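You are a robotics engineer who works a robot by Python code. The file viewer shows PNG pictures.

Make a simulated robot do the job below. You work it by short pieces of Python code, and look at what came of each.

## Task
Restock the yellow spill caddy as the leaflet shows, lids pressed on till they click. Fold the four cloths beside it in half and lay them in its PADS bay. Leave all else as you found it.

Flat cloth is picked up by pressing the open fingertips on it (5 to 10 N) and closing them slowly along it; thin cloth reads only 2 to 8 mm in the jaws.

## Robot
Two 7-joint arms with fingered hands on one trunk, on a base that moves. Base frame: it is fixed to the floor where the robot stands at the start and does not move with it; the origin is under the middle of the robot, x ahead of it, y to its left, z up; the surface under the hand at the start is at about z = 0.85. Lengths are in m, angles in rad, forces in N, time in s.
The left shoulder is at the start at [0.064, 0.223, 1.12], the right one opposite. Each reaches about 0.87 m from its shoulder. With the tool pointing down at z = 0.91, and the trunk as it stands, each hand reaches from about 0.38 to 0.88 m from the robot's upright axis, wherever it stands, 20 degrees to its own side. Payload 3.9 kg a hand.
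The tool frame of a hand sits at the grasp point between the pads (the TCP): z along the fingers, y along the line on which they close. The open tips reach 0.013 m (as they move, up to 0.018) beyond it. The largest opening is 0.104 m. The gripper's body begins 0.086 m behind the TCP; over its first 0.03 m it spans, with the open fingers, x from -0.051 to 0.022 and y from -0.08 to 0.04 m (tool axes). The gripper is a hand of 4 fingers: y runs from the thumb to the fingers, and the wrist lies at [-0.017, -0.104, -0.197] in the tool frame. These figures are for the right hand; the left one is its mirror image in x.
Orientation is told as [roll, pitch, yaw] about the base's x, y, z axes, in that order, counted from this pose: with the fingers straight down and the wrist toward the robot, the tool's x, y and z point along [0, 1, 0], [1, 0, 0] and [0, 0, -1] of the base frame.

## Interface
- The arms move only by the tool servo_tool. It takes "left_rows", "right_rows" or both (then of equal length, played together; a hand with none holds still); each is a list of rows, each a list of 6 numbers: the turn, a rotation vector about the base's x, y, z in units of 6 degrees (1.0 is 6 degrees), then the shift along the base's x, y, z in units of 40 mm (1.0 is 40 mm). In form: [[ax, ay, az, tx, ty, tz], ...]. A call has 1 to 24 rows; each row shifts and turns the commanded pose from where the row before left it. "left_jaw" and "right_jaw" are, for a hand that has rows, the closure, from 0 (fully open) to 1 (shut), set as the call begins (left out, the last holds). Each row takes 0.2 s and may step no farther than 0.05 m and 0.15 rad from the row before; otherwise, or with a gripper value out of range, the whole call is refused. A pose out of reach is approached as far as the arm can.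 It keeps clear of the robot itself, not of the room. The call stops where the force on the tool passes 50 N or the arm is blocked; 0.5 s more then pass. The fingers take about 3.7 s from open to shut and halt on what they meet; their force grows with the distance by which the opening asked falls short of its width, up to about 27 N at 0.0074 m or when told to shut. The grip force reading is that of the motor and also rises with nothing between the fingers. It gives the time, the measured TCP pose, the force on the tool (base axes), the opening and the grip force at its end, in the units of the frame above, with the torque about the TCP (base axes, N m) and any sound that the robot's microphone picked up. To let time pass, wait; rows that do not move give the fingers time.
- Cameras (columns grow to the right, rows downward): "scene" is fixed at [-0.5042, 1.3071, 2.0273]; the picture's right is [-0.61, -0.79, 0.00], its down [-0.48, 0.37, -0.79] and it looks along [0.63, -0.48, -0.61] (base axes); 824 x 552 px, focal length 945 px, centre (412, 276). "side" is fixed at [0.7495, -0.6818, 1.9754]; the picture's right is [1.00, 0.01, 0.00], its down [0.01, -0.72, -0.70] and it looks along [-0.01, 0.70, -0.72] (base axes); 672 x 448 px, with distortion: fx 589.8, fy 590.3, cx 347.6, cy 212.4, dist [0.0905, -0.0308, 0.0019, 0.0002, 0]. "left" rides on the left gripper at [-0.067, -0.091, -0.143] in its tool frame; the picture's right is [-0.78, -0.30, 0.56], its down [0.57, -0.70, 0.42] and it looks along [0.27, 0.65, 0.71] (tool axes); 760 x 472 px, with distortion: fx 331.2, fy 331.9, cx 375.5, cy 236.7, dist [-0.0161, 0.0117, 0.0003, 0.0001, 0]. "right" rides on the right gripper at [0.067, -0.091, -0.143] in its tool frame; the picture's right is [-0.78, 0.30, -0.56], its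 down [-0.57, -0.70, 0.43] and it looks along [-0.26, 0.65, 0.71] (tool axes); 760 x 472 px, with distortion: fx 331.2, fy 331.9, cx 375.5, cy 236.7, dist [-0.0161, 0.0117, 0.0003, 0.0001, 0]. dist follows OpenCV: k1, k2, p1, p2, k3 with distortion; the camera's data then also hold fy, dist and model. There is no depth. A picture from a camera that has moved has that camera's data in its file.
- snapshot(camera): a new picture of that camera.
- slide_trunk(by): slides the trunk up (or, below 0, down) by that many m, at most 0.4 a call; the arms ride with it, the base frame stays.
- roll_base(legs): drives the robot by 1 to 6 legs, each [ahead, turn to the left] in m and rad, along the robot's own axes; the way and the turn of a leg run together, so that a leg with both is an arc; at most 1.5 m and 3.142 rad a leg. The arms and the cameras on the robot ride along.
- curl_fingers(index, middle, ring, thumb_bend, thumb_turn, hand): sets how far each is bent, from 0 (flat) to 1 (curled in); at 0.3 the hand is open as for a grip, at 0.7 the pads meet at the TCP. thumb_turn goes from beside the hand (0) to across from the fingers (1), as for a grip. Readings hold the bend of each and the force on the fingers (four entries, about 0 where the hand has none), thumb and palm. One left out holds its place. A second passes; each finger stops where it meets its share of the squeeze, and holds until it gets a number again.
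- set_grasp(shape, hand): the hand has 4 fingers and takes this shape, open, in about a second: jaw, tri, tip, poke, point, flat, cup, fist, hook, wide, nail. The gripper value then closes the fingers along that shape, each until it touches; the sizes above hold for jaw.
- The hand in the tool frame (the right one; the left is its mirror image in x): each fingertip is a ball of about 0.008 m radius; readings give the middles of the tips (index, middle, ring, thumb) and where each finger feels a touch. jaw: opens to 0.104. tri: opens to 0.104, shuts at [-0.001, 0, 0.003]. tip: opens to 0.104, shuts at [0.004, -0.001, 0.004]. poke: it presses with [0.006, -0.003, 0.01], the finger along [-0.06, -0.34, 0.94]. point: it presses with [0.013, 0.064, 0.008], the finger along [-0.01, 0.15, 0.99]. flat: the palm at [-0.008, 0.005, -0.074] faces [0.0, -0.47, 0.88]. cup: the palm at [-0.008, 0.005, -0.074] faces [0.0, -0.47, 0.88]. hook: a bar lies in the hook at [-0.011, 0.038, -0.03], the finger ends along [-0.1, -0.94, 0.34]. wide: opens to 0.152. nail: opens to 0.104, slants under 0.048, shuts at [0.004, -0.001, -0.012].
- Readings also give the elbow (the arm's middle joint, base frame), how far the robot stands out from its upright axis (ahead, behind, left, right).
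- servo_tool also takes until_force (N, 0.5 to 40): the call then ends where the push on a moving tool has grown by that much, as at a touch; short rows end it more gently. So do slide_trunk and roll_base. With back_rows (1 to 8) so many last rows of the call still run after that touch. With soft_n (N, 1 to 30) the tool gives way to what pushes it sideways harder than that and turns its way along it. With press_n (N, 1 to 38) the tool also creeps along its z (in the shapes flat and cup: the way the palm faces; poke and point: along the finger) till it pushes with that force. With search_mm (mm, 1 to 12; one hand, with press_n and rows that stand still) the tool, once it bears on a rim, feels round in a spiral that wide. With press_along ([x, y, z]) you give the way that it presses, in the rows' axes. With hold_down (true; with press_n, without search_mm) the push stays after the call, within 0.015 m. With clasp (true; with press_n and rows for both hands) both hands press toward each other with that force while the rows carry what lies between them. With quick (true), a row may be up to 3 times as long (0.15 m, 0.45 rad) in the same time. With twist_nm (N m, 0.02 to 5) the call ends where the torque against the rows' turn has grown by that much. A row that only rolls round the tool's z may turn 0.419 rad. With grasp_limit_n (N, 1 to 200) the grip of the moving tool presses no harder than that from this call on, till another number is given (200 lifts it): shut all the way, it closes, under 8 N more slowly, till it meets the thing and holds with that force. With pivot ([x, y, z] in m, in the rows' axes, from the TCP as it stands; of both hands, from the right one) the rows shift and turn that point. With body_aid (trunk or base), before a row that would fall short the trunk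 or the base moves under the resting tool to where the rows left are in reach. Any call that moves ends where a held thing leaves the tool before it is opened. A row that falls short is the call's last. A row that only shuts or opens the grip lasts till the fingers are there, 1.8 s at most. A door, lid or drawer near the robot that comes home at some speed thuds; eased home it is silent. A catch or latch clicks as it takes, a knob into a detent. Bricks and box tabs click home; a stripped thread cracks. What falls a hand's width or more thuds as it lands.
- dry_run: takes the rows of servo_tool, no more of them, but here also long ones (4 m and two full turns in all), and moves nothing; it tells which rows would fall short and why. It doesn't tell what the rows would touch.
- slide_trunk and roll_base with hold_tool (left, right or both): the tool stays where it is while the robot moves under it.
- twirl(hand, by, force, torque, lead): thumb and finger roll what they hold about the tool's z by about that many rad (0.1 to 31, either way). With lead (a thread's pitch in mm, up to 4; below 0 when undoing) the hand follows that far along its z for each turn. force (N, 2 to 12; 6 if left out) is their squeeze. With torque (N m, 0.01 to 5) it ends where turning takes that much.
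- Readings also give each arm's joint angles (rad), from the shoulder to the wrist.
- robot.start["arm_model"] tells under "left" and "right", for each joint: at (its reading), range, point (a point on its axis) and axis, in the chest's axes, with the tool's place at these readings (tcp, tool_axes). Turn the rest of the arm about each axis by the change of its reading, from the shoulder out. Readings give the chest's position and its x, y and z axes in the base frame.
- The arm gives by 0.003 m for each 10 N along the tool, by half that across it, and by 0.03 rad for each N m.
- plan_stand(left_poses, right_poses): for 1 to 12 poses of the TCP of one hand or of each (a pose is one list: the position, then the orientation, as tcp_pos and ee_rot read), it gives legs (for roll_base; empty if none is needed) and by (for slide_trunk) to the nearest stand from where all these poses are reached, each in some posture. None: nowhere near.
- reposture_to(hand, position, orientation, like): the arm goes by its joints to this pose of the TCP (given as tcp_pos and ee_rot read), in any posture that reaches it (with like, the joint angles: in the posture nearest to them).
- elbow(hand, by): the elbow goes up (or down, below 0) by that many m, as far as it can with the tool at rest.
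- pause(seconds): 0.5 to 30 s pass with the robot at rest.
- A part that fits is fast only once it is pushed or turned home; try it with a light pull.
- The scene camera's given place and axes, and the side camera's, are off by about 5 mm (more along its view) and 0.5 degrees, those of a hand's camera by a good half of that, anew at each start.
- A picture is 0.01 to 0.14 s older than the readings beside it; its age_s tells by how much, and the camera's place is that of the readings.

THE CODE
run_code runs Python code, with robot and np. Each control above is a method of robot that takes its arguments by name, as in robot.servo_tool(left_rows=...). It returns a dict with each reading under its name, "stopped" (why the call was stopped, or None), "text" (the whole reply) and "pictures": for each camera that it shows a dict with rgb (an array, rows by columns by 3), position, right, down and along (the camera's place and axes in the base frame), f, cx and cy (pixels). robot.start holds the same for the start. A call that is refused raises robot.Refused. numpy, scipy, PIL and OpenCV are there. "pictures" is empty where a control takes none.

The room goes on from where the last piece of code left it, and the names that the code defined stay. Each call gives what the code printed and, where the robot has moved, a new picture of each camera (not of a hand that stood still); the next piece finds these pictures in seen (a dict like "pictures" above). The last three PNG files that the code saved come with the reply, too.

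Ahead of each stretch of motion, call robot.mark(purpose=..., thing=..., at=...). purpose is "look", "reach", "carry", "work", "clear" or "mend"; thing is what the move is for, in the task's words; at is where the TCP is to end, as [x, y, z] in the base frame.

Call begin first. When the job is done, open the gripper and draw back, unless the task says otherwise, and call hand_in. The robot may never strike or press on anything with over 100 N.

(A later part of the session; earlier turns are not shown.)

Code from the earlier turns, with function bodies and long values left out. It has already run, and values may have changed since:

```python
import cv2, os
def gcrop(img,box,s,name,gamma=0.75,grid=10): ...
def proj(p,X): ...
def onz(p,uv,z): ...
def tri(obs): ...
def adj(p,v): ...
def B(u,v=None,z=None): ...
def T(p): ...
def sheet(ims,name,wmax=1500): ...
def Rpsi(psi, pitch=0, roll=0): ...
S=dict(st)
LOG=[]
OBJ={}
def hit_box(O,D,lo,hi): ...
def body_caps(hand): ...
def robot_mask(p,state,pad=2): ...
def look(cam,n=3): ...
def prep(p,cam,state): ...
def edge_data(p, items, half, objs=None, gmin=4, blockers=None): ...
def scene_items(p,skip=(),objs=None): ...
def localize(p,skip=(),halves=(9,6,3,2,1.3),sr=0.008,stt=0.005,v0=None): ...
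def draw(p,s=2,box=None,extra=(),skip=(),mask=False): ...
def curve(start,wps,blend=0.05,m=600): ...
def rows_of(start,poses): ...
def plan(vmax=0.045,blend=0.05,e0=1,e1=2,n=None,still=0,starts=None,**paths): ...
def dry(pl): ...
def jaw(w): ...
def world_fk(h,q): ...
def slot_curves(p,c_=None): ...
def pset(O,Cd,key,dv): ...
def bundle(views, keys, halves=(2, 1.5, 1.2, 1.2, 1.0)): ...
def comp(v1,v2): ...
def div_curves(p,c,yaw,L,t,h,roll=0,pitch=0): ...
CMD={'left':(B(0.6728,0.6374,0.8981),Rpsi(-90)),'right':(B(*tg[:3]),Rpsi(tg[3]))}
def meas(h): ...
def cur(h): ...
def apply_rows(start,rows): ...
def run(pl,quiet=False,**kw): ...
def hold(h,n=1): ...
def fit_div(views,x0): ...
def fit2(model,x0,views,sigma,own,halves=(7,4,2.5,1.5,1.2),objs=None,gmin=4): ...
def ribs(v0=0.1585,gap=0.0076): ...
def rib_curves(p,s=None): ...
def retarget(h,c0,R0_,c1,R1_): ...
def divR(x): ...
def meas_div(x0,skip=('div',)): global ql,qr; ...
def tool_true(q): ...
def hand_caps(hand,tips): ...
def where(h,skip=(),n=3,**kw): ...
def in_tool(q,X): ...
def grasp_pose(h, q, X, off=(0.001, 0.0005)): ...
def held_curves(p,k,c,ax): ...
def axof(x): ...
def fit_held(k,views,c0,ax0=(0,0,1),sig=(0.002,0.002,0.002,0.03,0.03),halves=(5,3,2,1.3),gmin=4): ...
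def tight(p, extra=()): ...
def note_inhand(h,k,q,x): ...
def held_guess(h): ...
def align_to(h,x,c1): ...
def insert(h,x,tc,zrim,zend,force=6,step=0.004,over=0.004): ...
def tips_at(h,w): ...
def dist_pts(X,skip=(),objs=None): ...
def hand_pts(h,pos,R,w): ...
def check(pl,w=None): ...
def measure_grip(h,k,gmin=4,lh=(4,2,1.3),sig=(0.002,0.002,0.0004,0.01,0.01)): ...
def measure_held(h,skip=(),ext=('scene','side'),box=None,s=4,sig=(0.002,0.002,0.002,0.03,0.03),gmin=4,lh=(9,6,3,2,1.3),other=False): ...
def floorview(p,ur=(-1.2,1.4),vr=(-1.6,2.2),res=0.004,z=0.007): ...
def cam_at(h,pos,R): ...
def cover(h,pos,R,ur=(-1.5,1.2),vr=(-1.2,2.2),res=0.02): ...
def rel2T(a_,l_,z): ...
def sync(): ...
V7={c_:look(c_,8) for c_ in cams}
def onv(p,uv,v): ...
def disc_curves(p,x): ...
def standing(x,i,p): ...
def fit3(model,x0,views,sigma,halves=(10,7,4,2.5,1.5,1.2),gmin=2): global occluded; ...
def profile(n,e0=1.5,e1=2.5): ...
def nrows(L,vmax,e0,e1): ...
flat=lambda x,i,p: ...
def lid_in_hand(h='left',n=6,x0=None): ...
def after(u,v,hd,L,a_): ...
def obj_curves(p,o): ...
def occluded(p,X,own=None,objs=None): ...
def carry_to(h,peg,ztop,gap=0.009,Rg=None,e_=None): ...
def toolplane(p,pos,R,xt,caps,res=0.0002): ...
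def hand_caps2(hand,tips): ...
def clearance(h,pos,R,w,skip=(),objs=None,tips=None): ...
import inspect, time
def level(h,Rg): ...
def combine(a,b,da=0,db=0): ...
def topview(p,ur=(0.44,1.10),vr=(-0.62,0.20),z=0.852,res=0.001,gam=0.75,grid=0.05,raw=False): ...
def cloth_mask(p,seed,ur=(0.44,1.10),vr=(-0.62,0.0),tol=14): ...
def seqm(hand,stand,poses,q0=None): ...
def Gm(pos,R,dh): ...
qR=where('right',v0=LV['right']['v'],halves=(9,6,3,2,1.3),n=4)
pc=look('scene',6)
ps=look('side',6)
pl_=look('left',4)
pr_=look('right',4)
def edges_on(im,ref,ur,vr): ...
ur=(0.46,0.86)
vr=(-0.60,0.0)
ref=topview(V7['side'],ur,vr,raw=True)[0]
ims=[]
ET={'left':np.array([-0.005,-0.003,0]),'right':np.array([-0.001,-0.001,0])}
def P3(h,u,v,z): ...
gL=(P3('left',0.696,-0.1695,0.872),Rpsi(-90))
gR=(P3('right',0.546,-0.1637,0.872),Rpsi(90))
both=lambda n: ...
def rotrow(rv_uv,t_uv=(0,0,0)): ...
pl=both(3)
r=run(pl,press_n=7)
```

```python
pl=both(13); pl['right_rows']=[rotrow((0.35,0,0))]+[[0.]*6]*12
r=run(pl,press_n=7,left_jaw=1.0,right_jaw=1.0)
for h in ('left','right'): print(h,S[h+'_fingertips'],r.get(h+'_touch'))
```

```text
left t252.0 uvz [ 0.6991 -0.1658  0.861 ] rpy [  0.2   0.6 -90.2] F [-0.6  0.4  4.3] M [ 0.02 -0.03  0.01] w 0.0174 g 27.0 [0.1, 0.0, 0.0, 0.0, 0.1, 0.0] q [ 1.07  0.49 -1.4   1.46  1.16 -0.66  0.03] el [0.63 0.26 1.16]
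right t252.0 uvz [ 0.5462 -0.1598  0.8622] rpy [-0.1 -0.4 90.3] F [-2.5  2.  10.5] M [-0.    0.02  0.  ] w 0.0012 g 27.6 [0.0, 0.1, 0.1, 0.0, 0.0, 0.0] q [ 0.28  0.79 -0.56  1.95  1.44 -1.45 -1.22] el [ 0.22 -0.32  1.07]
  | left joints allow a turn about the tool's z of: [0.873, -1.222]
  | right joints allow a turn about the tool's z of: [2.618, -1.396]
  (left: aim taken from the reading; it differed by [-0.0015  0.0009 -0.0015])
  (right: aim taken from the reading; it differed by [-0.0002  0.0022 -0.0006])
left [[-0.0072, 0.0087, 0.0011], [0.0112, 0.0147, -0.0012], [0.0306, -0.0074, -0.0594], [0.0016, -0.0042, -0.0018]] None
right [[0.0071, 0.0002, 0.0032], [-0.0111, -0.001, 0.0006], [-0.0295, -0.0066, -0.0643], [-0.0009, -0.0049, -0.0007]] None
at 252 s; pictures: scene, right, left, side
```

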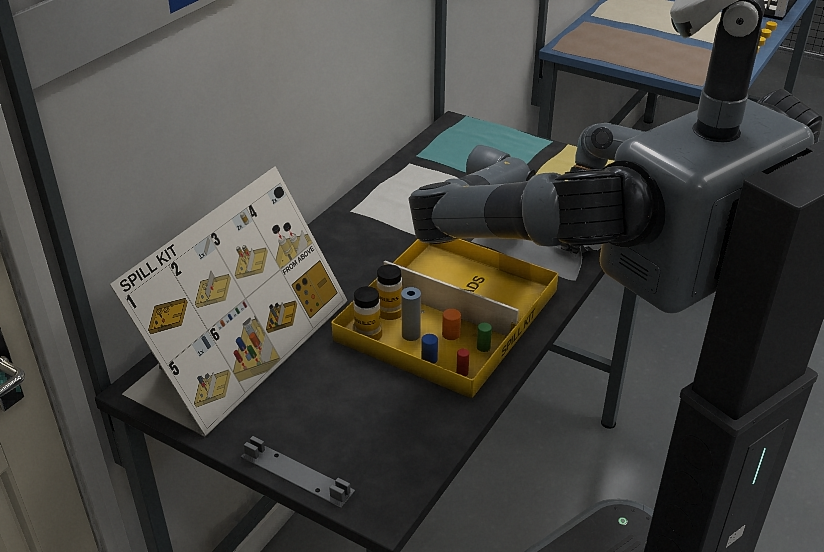

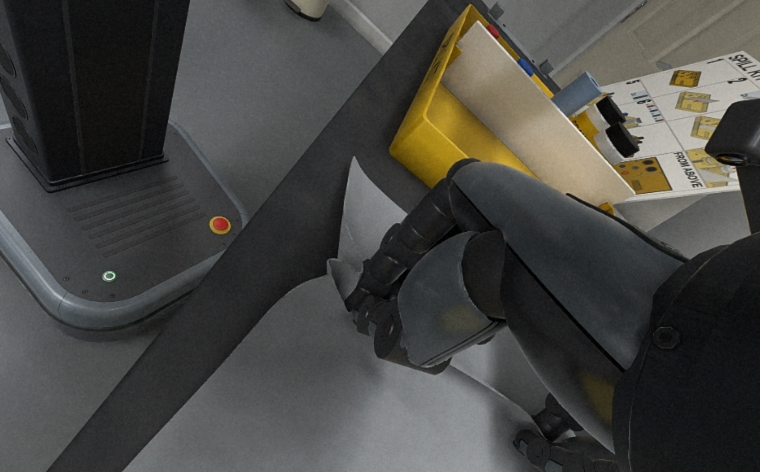

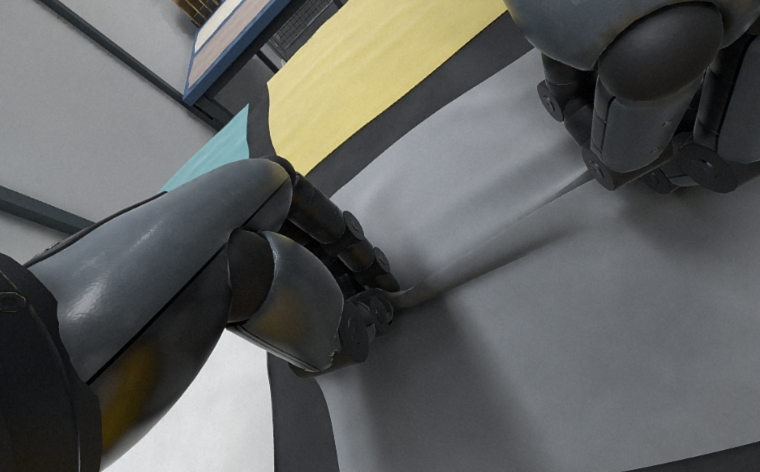

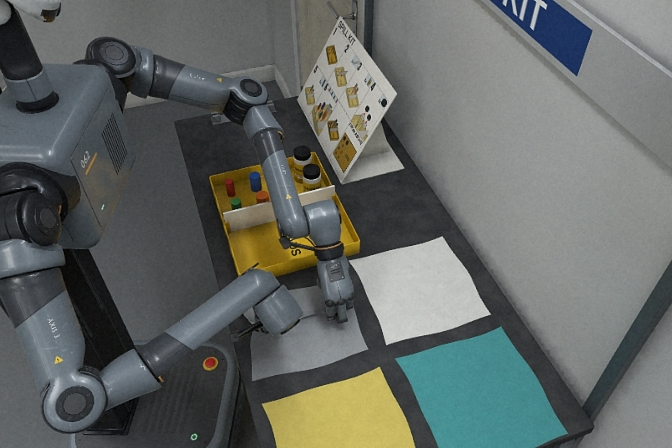

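```python
def crop(p,box,s,gam=0.7): return cv2.resize((255*(p['rgb'][box[1]:box[3],box[0]:box[2]]/255.)**gam).astype(np.uint8),None,fx=s,fy=s,interpolation=cv2.INTER_CUBIC)
a=[crop(look('left',3),(300,120,660,380),2.4),crop(look('right',3),(260,200,620,470),2.4)]
sheet(a,'c1.png',1800)
pL,RL=CMD['left']; pR,RR=CMD['right']
pl=plan(vmax=0.02,e0=3,e1=2,left=[(pL+[0,0,0.165],RL)],right=[(pR+[0,0,0.164],RR)])
robot.mark(purpose='work',thing='grey cloth',at=list(map(float,(pL+pR)/2+[0,0,0.165])))
r=run(pl)
for h in ('left','right'): print(h,S[h+'_fingertips'],r.get(h+'_touch'))
sheet([crop(look('side',3),(200,180,440,400),3.5),crop(look('scene',3),(420,90,660,310),3.5)],'c2.png',1800)
```

```text
STOPPED: stopped in row 7 (right hand): the held thing left the tool; the commanded pose is now the measured one
left t254.5 uvz [ 0.7006 -0.1663  0.9522] rpy [  0.1   0.6 -90. ] F [-0.4 -0.1  0. ] M [ 0.   -0.04  0.  ] w 0.0 g 27.1 [0.1, 0.0, 0.0, 0.1, 0.0, 0.0] q [ 1.17  0.6  -1.3   1.64  1.22 -0.81  0.1 ] el [0.65 0.28 1.2 ]
right t254.5 uvz [ 0.5463 -0.1622  0.9498] rpy [-0.1 -0.3 90.2] F [-0.3 -0.1 -0.5] M [ 0.06 -0.01 -0.01] w 0.0 g 27.5 [0.1, 0.1, 0.0, 0.0, 0.0, 0.1] q [ 0.34  0.86 -0.43  2.1   1.57 -1.57 -1.06] el [ 0.22 -0.34  1.09]
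  | left joints allow a turn about the tool's z of: [1.222, -1.222]
  | right joints allow a turn about the tool's z of: [2.967, -1.396]
  | stopped in row 7 (right hand): the held thing left the tool; the commanded pose is now the measured one
  (left: aim taken from the reading; it differed by [ 0.0014 -0.0004 -0.0738])
  (right: aim taken from the reading; it differed by [ 0.0002 -0.0024 -0.0764])
left [[-0.007, 0.0037, 0.005], [0.0108, 0.0091, 0.0007], [0.0306, -0.0049, -0.0642], [0.0026, -0.0052, 0.0016]] None
right [[0.0071, 0.0024, 0.0044], [-0.0101, -0.0021, 0.0007], [-0.0306, -0.0045, -0.0631], [-0.0001, -0.0041, -0.0014]] None
at 256 s; pictures: scene, right, left, side, c1.png, c2.png
```

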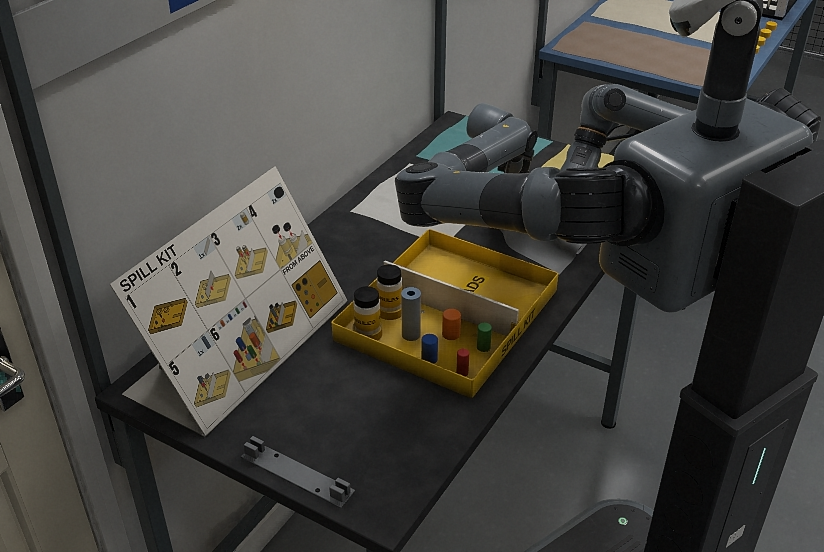

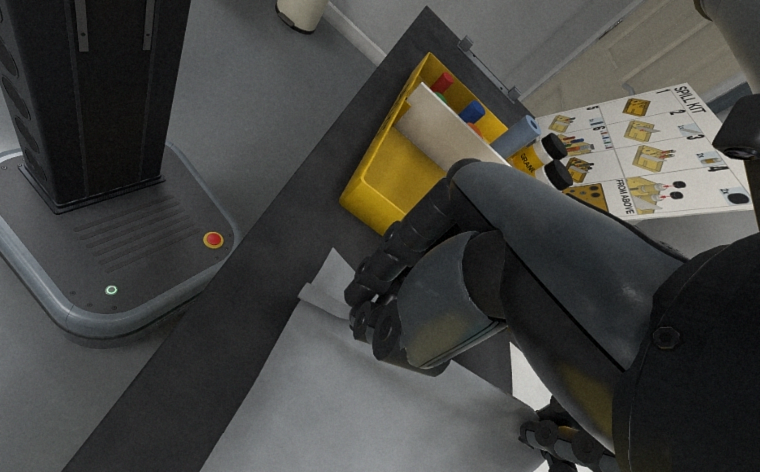

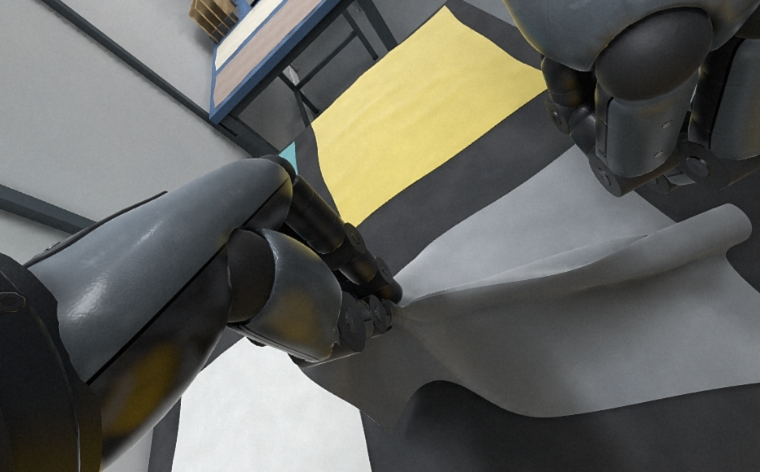

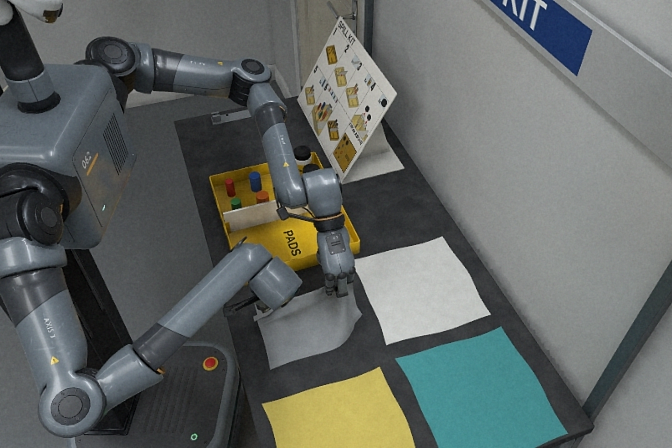

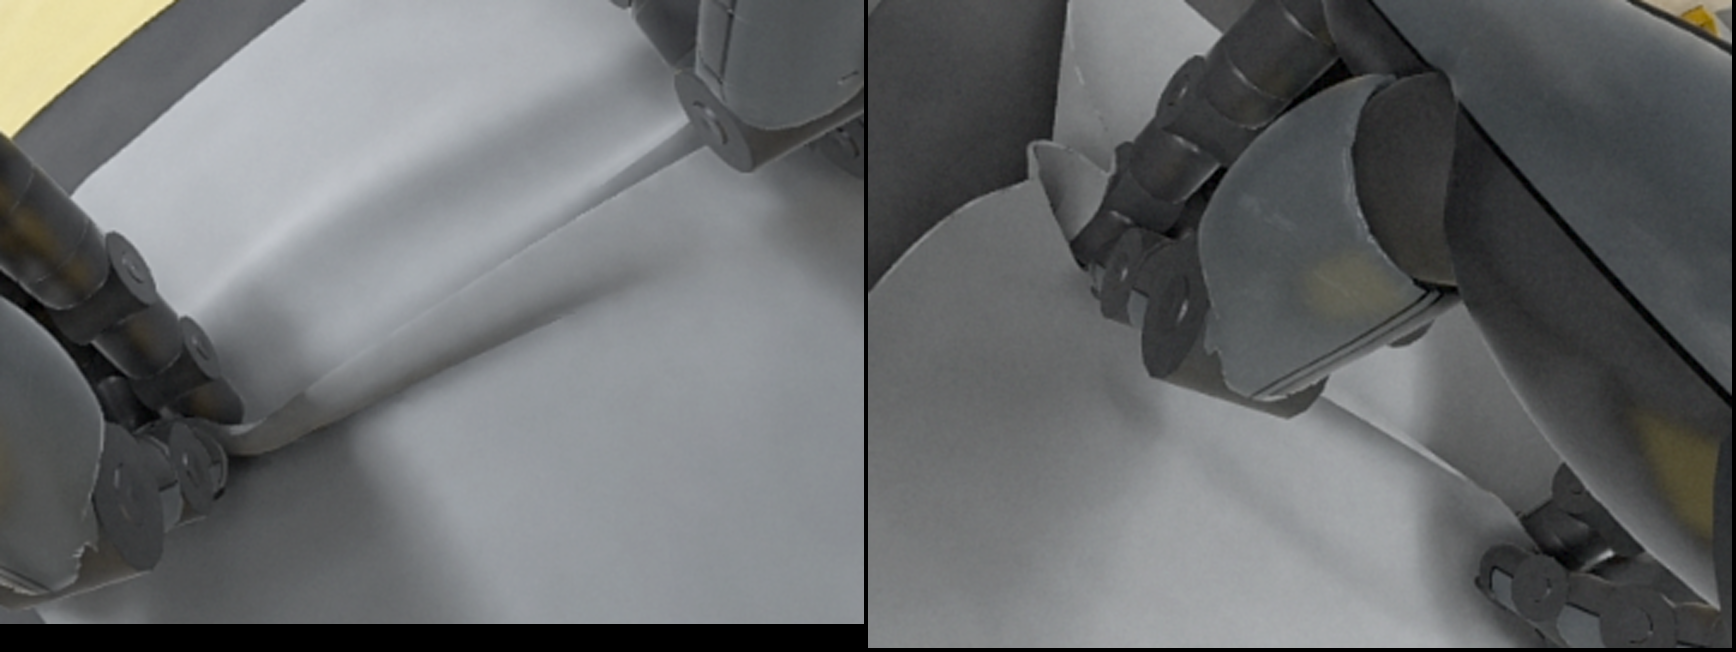

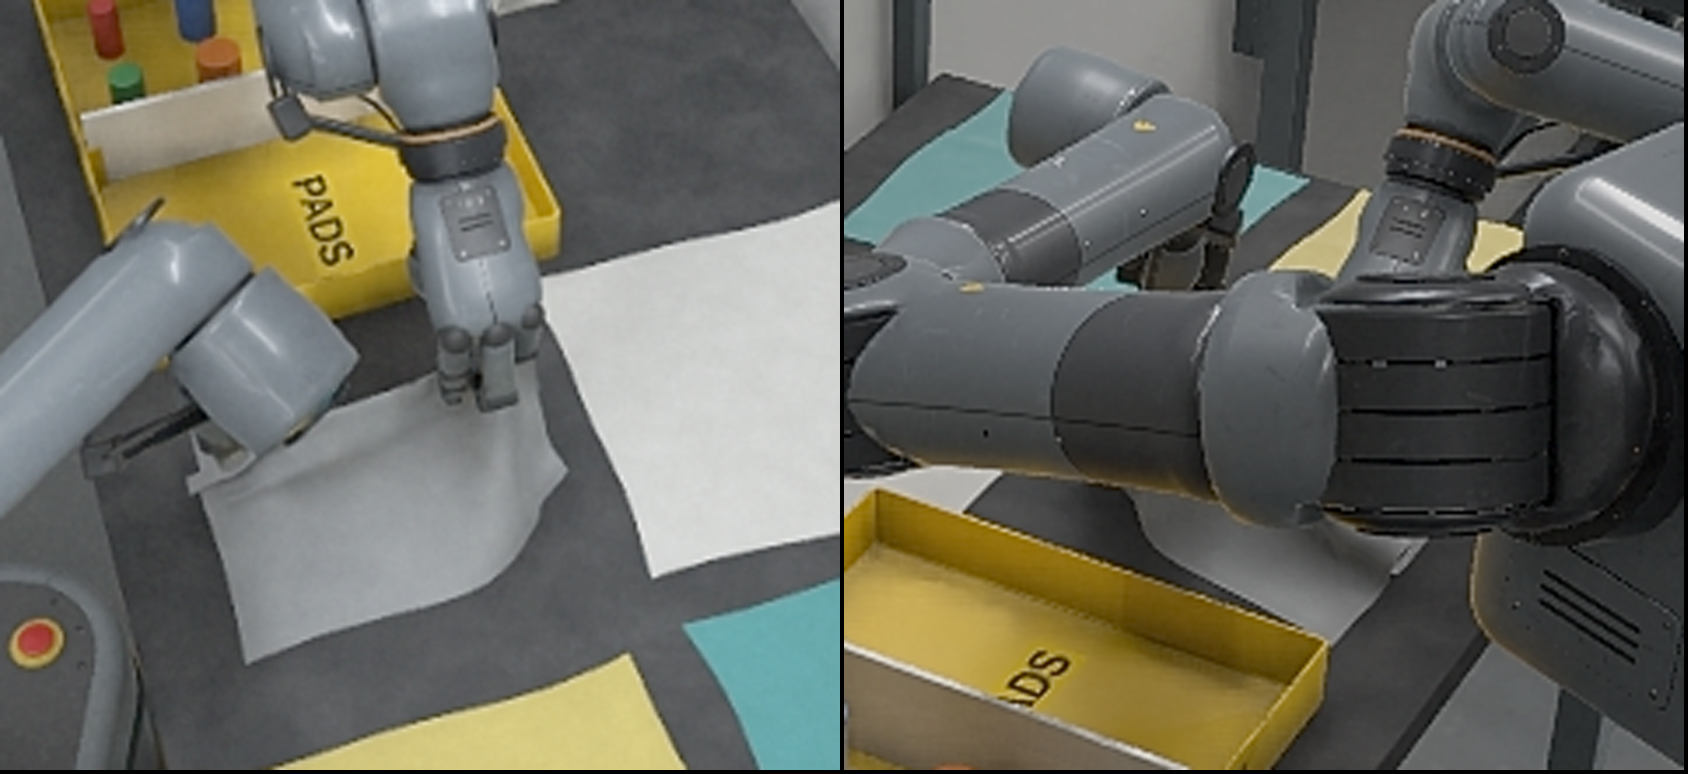

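```python
pl_=look('left',5); pr_=look('right',5); ps=look('side',5); pc=look('scene',5)
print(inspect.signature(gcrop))
sheet([gcrop(pl_,(360,130,760,450),4)],'c1.png',1800)
sheet([gcrop(pr_,(230,220,570,472),4)],'c2.png',1800)
sheet([gcrop(ps,(240,270,380,380),7),gcrop(pc,(490,215,600,290),7)],'c3.png',1800)
for e in LOG[-4:]:
    print(e['time'],e.get('left_width'),e.get('right_width'),e.get('left_bend'),e.get('right_bend'))
```

```text
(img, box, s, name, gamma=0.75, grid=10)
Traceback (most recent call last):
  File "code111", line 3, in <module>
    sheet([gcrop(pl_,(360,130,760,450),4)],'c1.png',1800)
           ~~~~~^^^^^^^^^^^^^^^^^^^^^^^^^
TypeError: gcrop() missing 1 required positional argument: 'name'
at 256 s; pictures: none, as the robot has not moved
```

```python
def gc(p,box,s,gam=0.7,grid=20):
    im=np.ascontiguousarray(crop(p,box,s,gam))
    for x_ in range(int(np.ceil(box[0]/grid)*grid),box[2],grid):
        X=int((x_-box[0]+0.5)*s); cv2.putText(im,str(x_),(X-12,11),cv2.FONT_HERSHEY_SIMPLEX,0.38,(255,0,255),1)
        for y_ in range(int(np.ceil(box[1]/grid)*grid),box[3],grid): cv2.drawMarker(im,(X,int((y_-box[1]+0.5)*s)),(255,0,255),cv2.MARKER_CROSS,4,1)
    for y_ in range(int(np.ceil(box[1]/grid)*grid),box[3],grid): cv2.putText(im,str(y_),(1,int((y_-box[1]+0.5)*s)+4),cv2.FONT_HERSHEY_SIMPLEX,0.38,(255,0,255),1)
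    return im
sheet([gc(pl_,(340,130,760,450),4)],'c1.png',1800)
sheet([gc(pr_,(230,220,590,472),4.5)],'c2.png',1800)
sheet([gc(ps,(240,270,380,380),7,grid=10),gc(pc,(490,215,600,290),7,grid=10)],'c3.png',1800)
for e in LOG[-4:]:
    print(e['time'],e.get('left_width'),e.get('right_width'),e.get('left_bend'),e.get('right_bend'))
```

```text
247.8 0.0597 0.0609 [0.47, 0.47, 0.95, 0.47, 1.0] [0.47, 0.47, 0.95, 0.46, 1.0]
248.9 0.0594 0.0585 [0.47, 0.48, 0.95, 0.47, 0.99] [0.47, 0.47, 0.95, 0.49, 0.99]
252.0 0.0174 0.0012 [0.71, 0.68, 0.99, 0.65, 1.0] [0.71, 0.73, 1.0, 0.66, 1.0]
254.5 0.0 0.0 [0.68, 0.71, 1.0, 0.7, 1.0] [0.71, 0.73, 1.0, 0.68, 1.0]
at 256 s; pictures: c1.png, c2.png, c3.png
```

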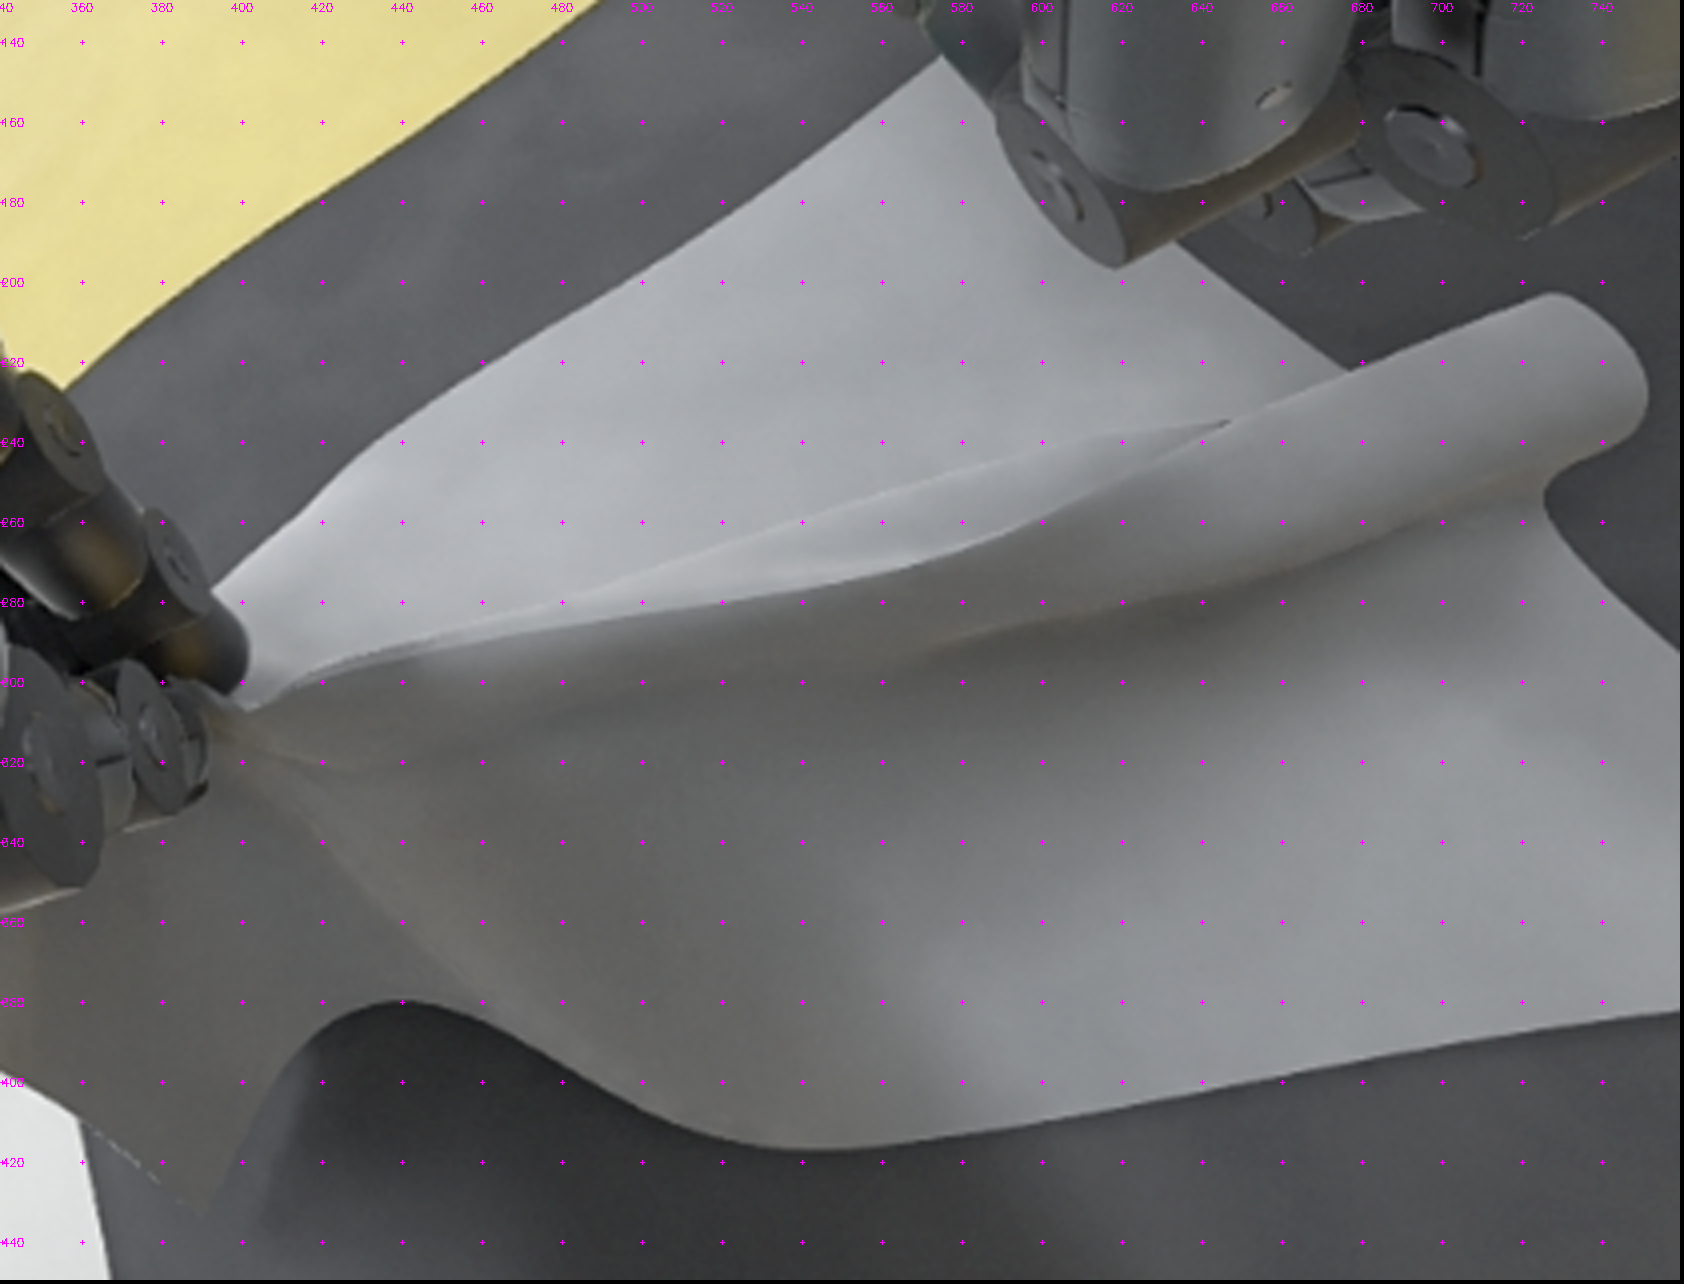

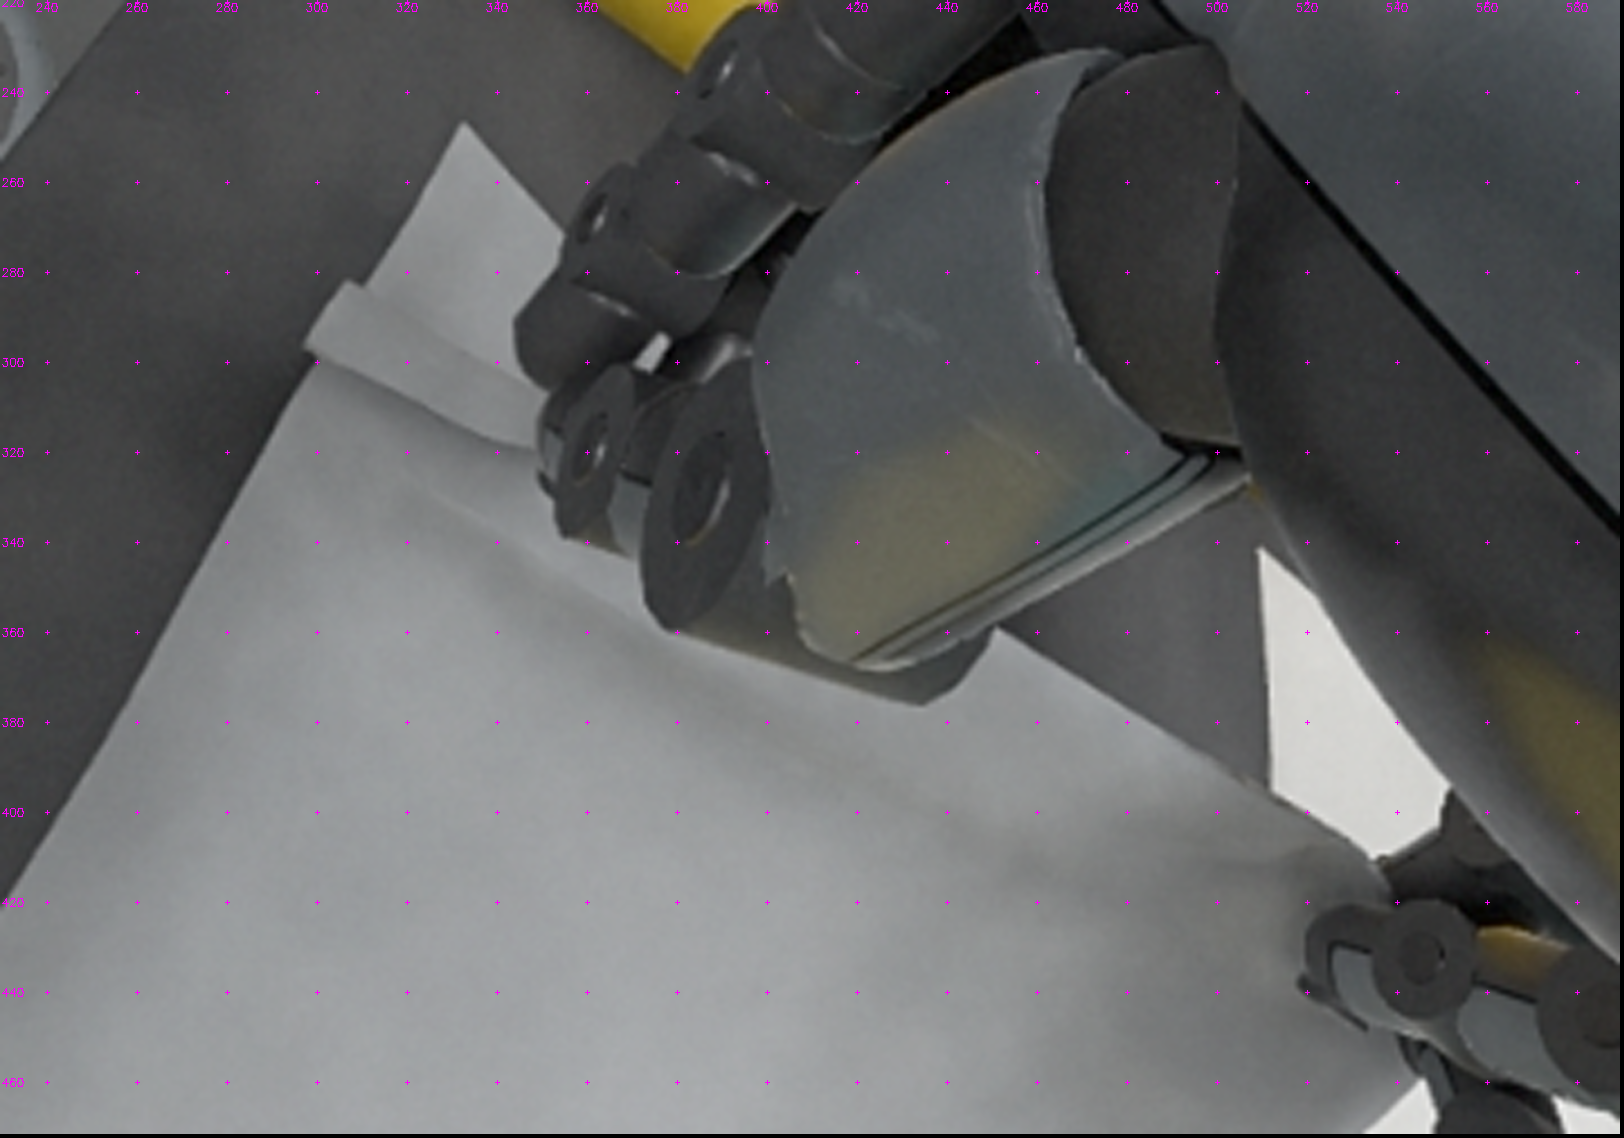

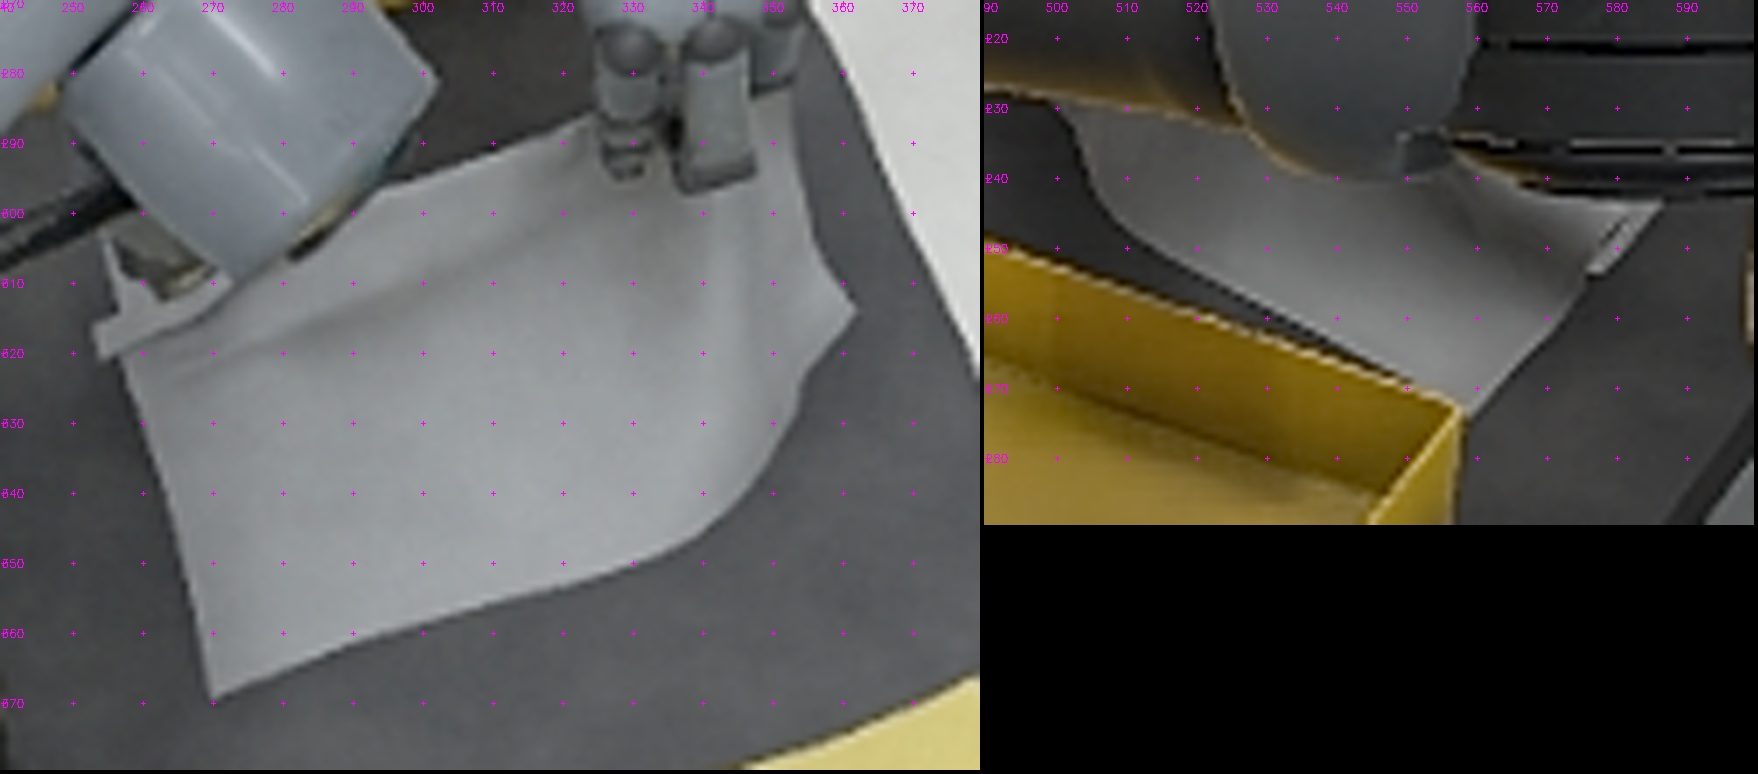

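```python
vL=np.r_[B(-0.010,0.004,-0.003),B(-0.005,-0.001,0)]; 
def pt(obs):
    X,res=tri([(p,np.array(uv,float)) for p,uv in obs]); print(T(X),[r_.tolist() for r_ in res]); return X
qr=adj(pr_,qR['v'])
pt([(qr,(297,296.5)),(ps,(254,321)),(pc,(586.5,243.5))])
pt([(qr,(306.5,282)),(ps,(252.7,316)),(pc,(578,253))])
pt([(qr,(306.5,282)),(ps,(252.7,316)),(pc,(586.5,243.5))])
pt([(qr,(297,296.5)),(ps,(254,321))]); pt([(qr,(306.5,282)),(ps,(252.7,316))])
pt([(qr,(297,296.5)),(pl_,(727,203))]); pt([(qr,(306.5,282)),(pl_,(751,228))])
print('corners',T(onz(qr,(332.5,246.5),0.853)),T(onz(ps,(269.5,369.5),0.853)),T(onz(ps,(362,314),0.853)),T(onz(pl_,(388,433),0.853)))
# epipolar views: draw left-cam ridge silhouette points at trial heights
for uv in [(727,203),(751,228),(726,254),(680,222),(645,235),(600,258),(560,272),(500,284),(420,297)]:
    print(uv,[T(onz(pl_,uv,z_)).round(3).tolist() for z_ in (0.86,0.88,0.90,0.92)])
```

```text
[ 0.5218 -0.152   0.8892] [[-1.1, -0.2], [-0.7, -0.2], [-3.4, -1.6]]
[ 0.5259 -0.1305  0.8751] [[-0.8, -0.5], [0.8, 0.1], [-1.6, -1.0]]
[ 0.5212 -0.1429  0.8964] [[-1.4, -0.2], [-1.0, -0.4], [-4.4, -2.1]]
[ 0.5236 -0.1492  0.884 ] [[-0.1, 0.0], [0.1, -0.2]]
[ 0.524  -0.1374  0.8872] [[-0.1, 0.0], [0.1, -0.3]]
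[ 0.5264 -0.146   0.8758] [[0.6, 1.9], [1.0, -0.1]]
[ 0.5287 -0.1309  0.8729] [[0.8, 2.8], [1.2, -0.1]]
corners [ 0.5371 -0.0723  0.853 ] [ 0.5272 -0.2557  0.853 ] [ 0.7585 -0.1944  0.853 ] [ 0.7754 -0.1299  0.853 ]
(727, 203) [[0.519, -0.151, 0.86], [0.529, -0.145, 0.88], [0.538, -0.139, 0.9], [0.548, -0.133, 0.92]]
(751, 228) [[0.523, -0.134, 0.86], [0.532, -0.129, 0.88], [0.542, -0.125, 0.9], [0.551, -0.12, 0.92]]
(726, 254) [[0.54, -0.129, 0.86], [0.548, -0.124, 0.88], [0.556, -0.12, 0.9], [0.564, -0.116, 0.92]]
(680, 222) [[0.541, -0.155, 0.86], [0.549, -0.148, 0.88], [0.557, -0.142, 0.9], [0.565, -0.135, 0.92]]
(645, 235) [[0.559, -0.158, 0.86], [0.565, -0.152, 0.88], [0.572, -0.145, 0.9], [0.578, -0.138, 0.92]]
(600, 258) [[0.587, -0.16, 0.86], [0.591, -0.153, 0.88], [0.595, -0.146, 0.9], [0.599, -0.139, 0.92]]
(560, 272) [[0.61, -0.165, 0.86], [0.612, -0.158, 0.88], [0.614, -0.151, 0.9], [0.616, -0.143, 0.92]]
(500, 284) [[0.647, -0.18, 0.86], [0.646, -0.171, 0.88], [0.645, -0.163, 0.9], [0.644, -0.154, 0.92]]
(420, 297) [[0.706, -0.206, 0.86], [0.7, -0.195, 0.88], [0.694, -0.184, 0.9], [0.687, -0.174, 0.92]]
at 256 s; pictures: none, as the robot has not moved
```

```python
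pR,RR=CMD['right']
g1=(P3('right',0.565,-0.149,0.928),Rpsi(90)); g2=(P3('right',0.565,-0.149,0.874),Rpsi(90))
a=plan(n=6,e0=2,e1=0,right=[g1]); st={'right':g1}
b=plan(n=5,e0=0,e1=2,right=[g2],starts=st)
pl={'right_rows':a['right_rows']+b['right_rows']}; check(pl,{'right':0.05,'left':0.0}); print(np.round(np.array(pl['right_rows'])[:,3:],2))
robot.mark(purpose='mend',thing='grey cloth',at=list(map(float,g2[0])))
r=run(pl,right_jaw=jaw(0.05))
pl_=look('left',5); pr_=look('right',5)
sheet([gc(pl_,(340,130,760,450),2.2),gc(pr_,(230,200,590,472),2.4)],'c1.png',1900)
```

```text
right 109 106 102 97 92 88 82 78 73 71 70
   hh 58 58 57 57 57 58 58 57 55 53 51
[[ 0.02  0.03 -0.04]
 [ 0.04  0.07 -0.07]
 [ 0.07  0.1  -0.11]
 [ 0.07  0.1  -0.11]
 [ 0.07  0.1  -0.11]
 [ 0.07  0.1  -0.11]
 [ 0.    0.   -0.34]
 [ 0.    0.   -0.34]
 [ 0.    0.   -0.34]
 [ 0.    0.   -0.22]
 [ 0.    0.   -0.11]]
right t258.3 uvz [ 0.5665 -0.1487  0.8737] rpy [ 0.  -0.3 90.3] F [-0.1 -0.1 -0.5] M [ 0.06 -0.   -0.01] w 0.0492 g 0.1 [0.0, 0.0, 0.1, 0.0, 0.0, 0.0] q [ 0.35  0.76 -0.58  1.92  1.44 -1.46 -1.17] el [ 0.24 -0.32  1.07]
  | right joints allow a turn about the tool's z of: [2.793, -0.698]
at 258 s; pictures: scene, right, side, c1.png
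```

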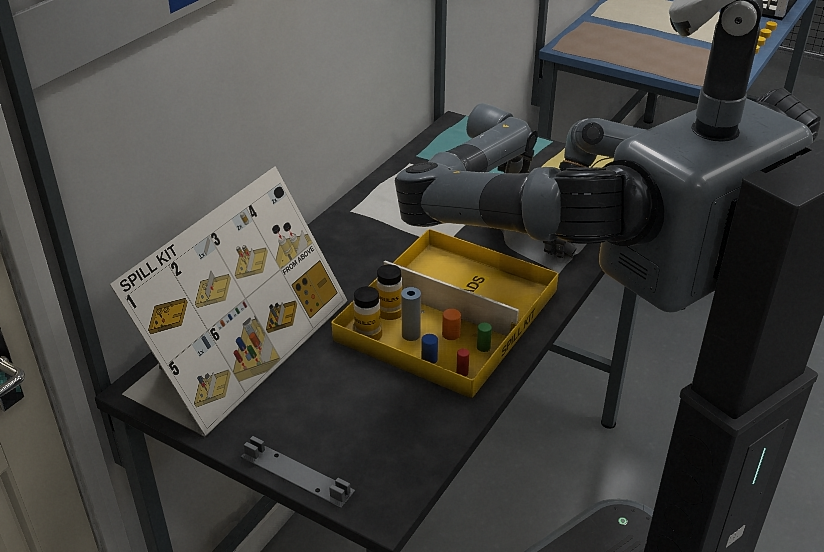

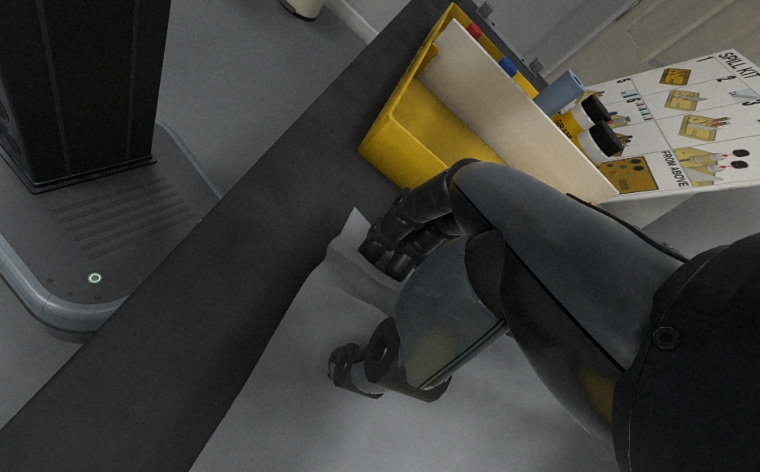

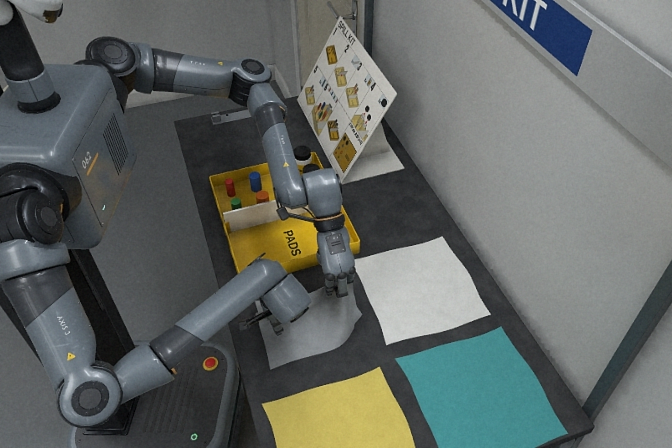

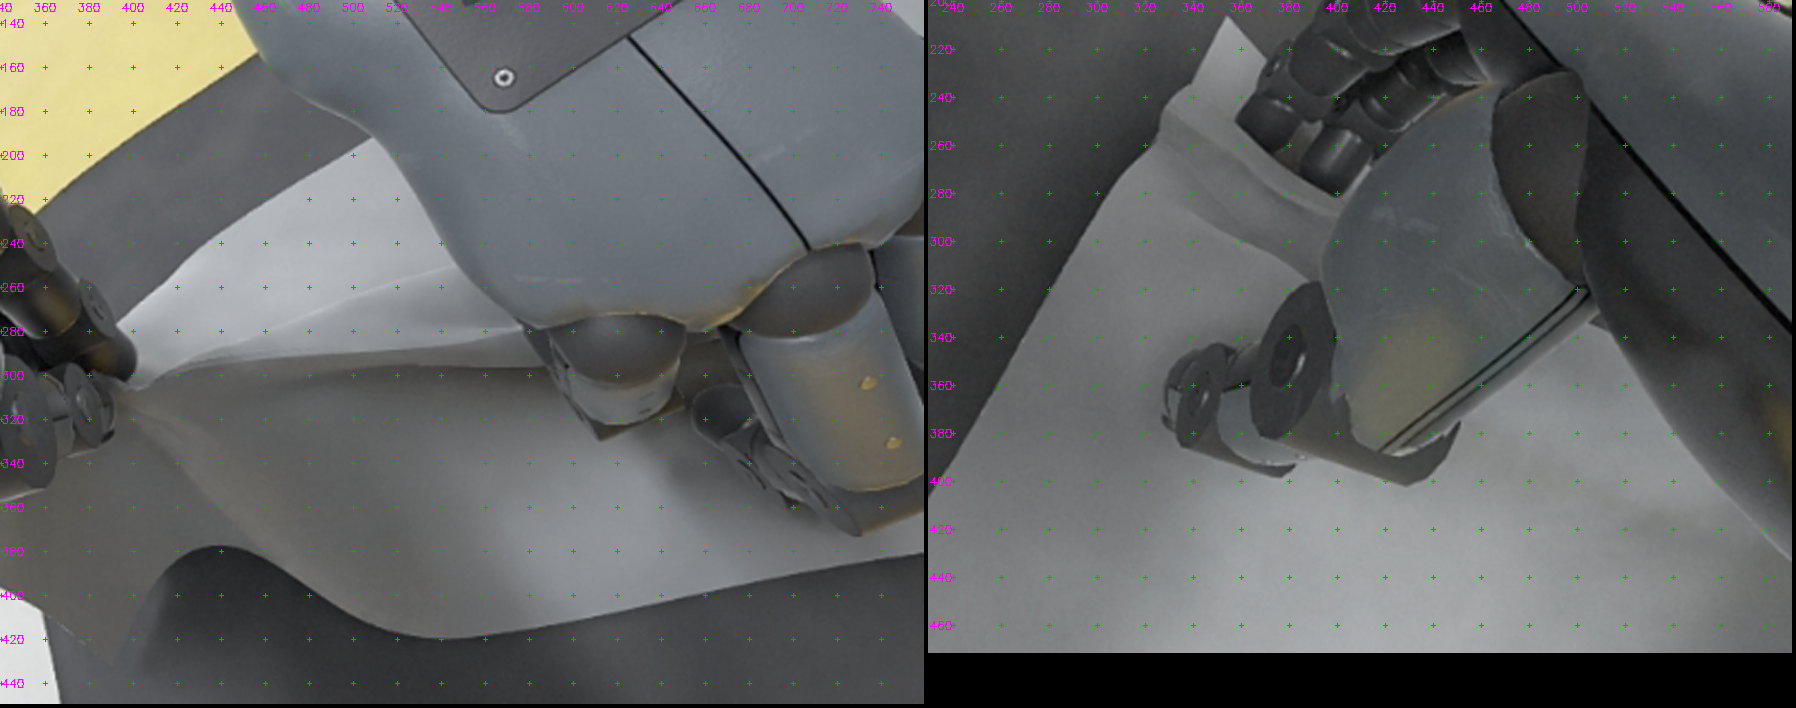

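```python
g3=(P3('right',0.565,-0.147,0.8665),Rpsi(90))
pl={'right_rows':rows_of(CMD['right'],[g3])+[[0.]*6]*10}
r=run(pl,right_jaw=1.0,grasp_limit_n=10)
print(S['right_fingertips'],S['left_fingertips'])
pl_=look('left',5); pr_=look('right',5)
sheet([gc(pl_,(340,130,760,450),2.2),gc(pr_,(230,200,590,472),2.4)],'c1.png',1900)
```

```text
right t261.0 uvz [ 0.5661 -0.1464  0.8665] rpy [-0.  -0.3 90.2] F [-0.1 -0.2 -0.4] M [ 0.06  0.01 -0.02] w 0.0 g 10.1 [0.0, 0.0, 0.0, 0.1, 0.0, 0.0] q [ 0.35  0.75 -0.6   1.92  1.42 -1.45 -1.18] el [ 0.24 -0.32  1.07]
  | right joints allow a turn about the tool's z of: [2.793, -0.524]
[[0.0073, 0.0029, 0.0043], [-0.0109, 0.001, 0.0048], [-0.03, -0.0072, -0.0568], [-0.0012, -0.0104, 0.0043]] [[-0.0074, 0.0047, 0.0049], [0.0108, 0.0091, 0.0007], [0.0306, -0.0049, -0.0642], [0.0026, -0.0052, 0.0016]]
at 261 s; pictures: scene, right, side, c1.png
```

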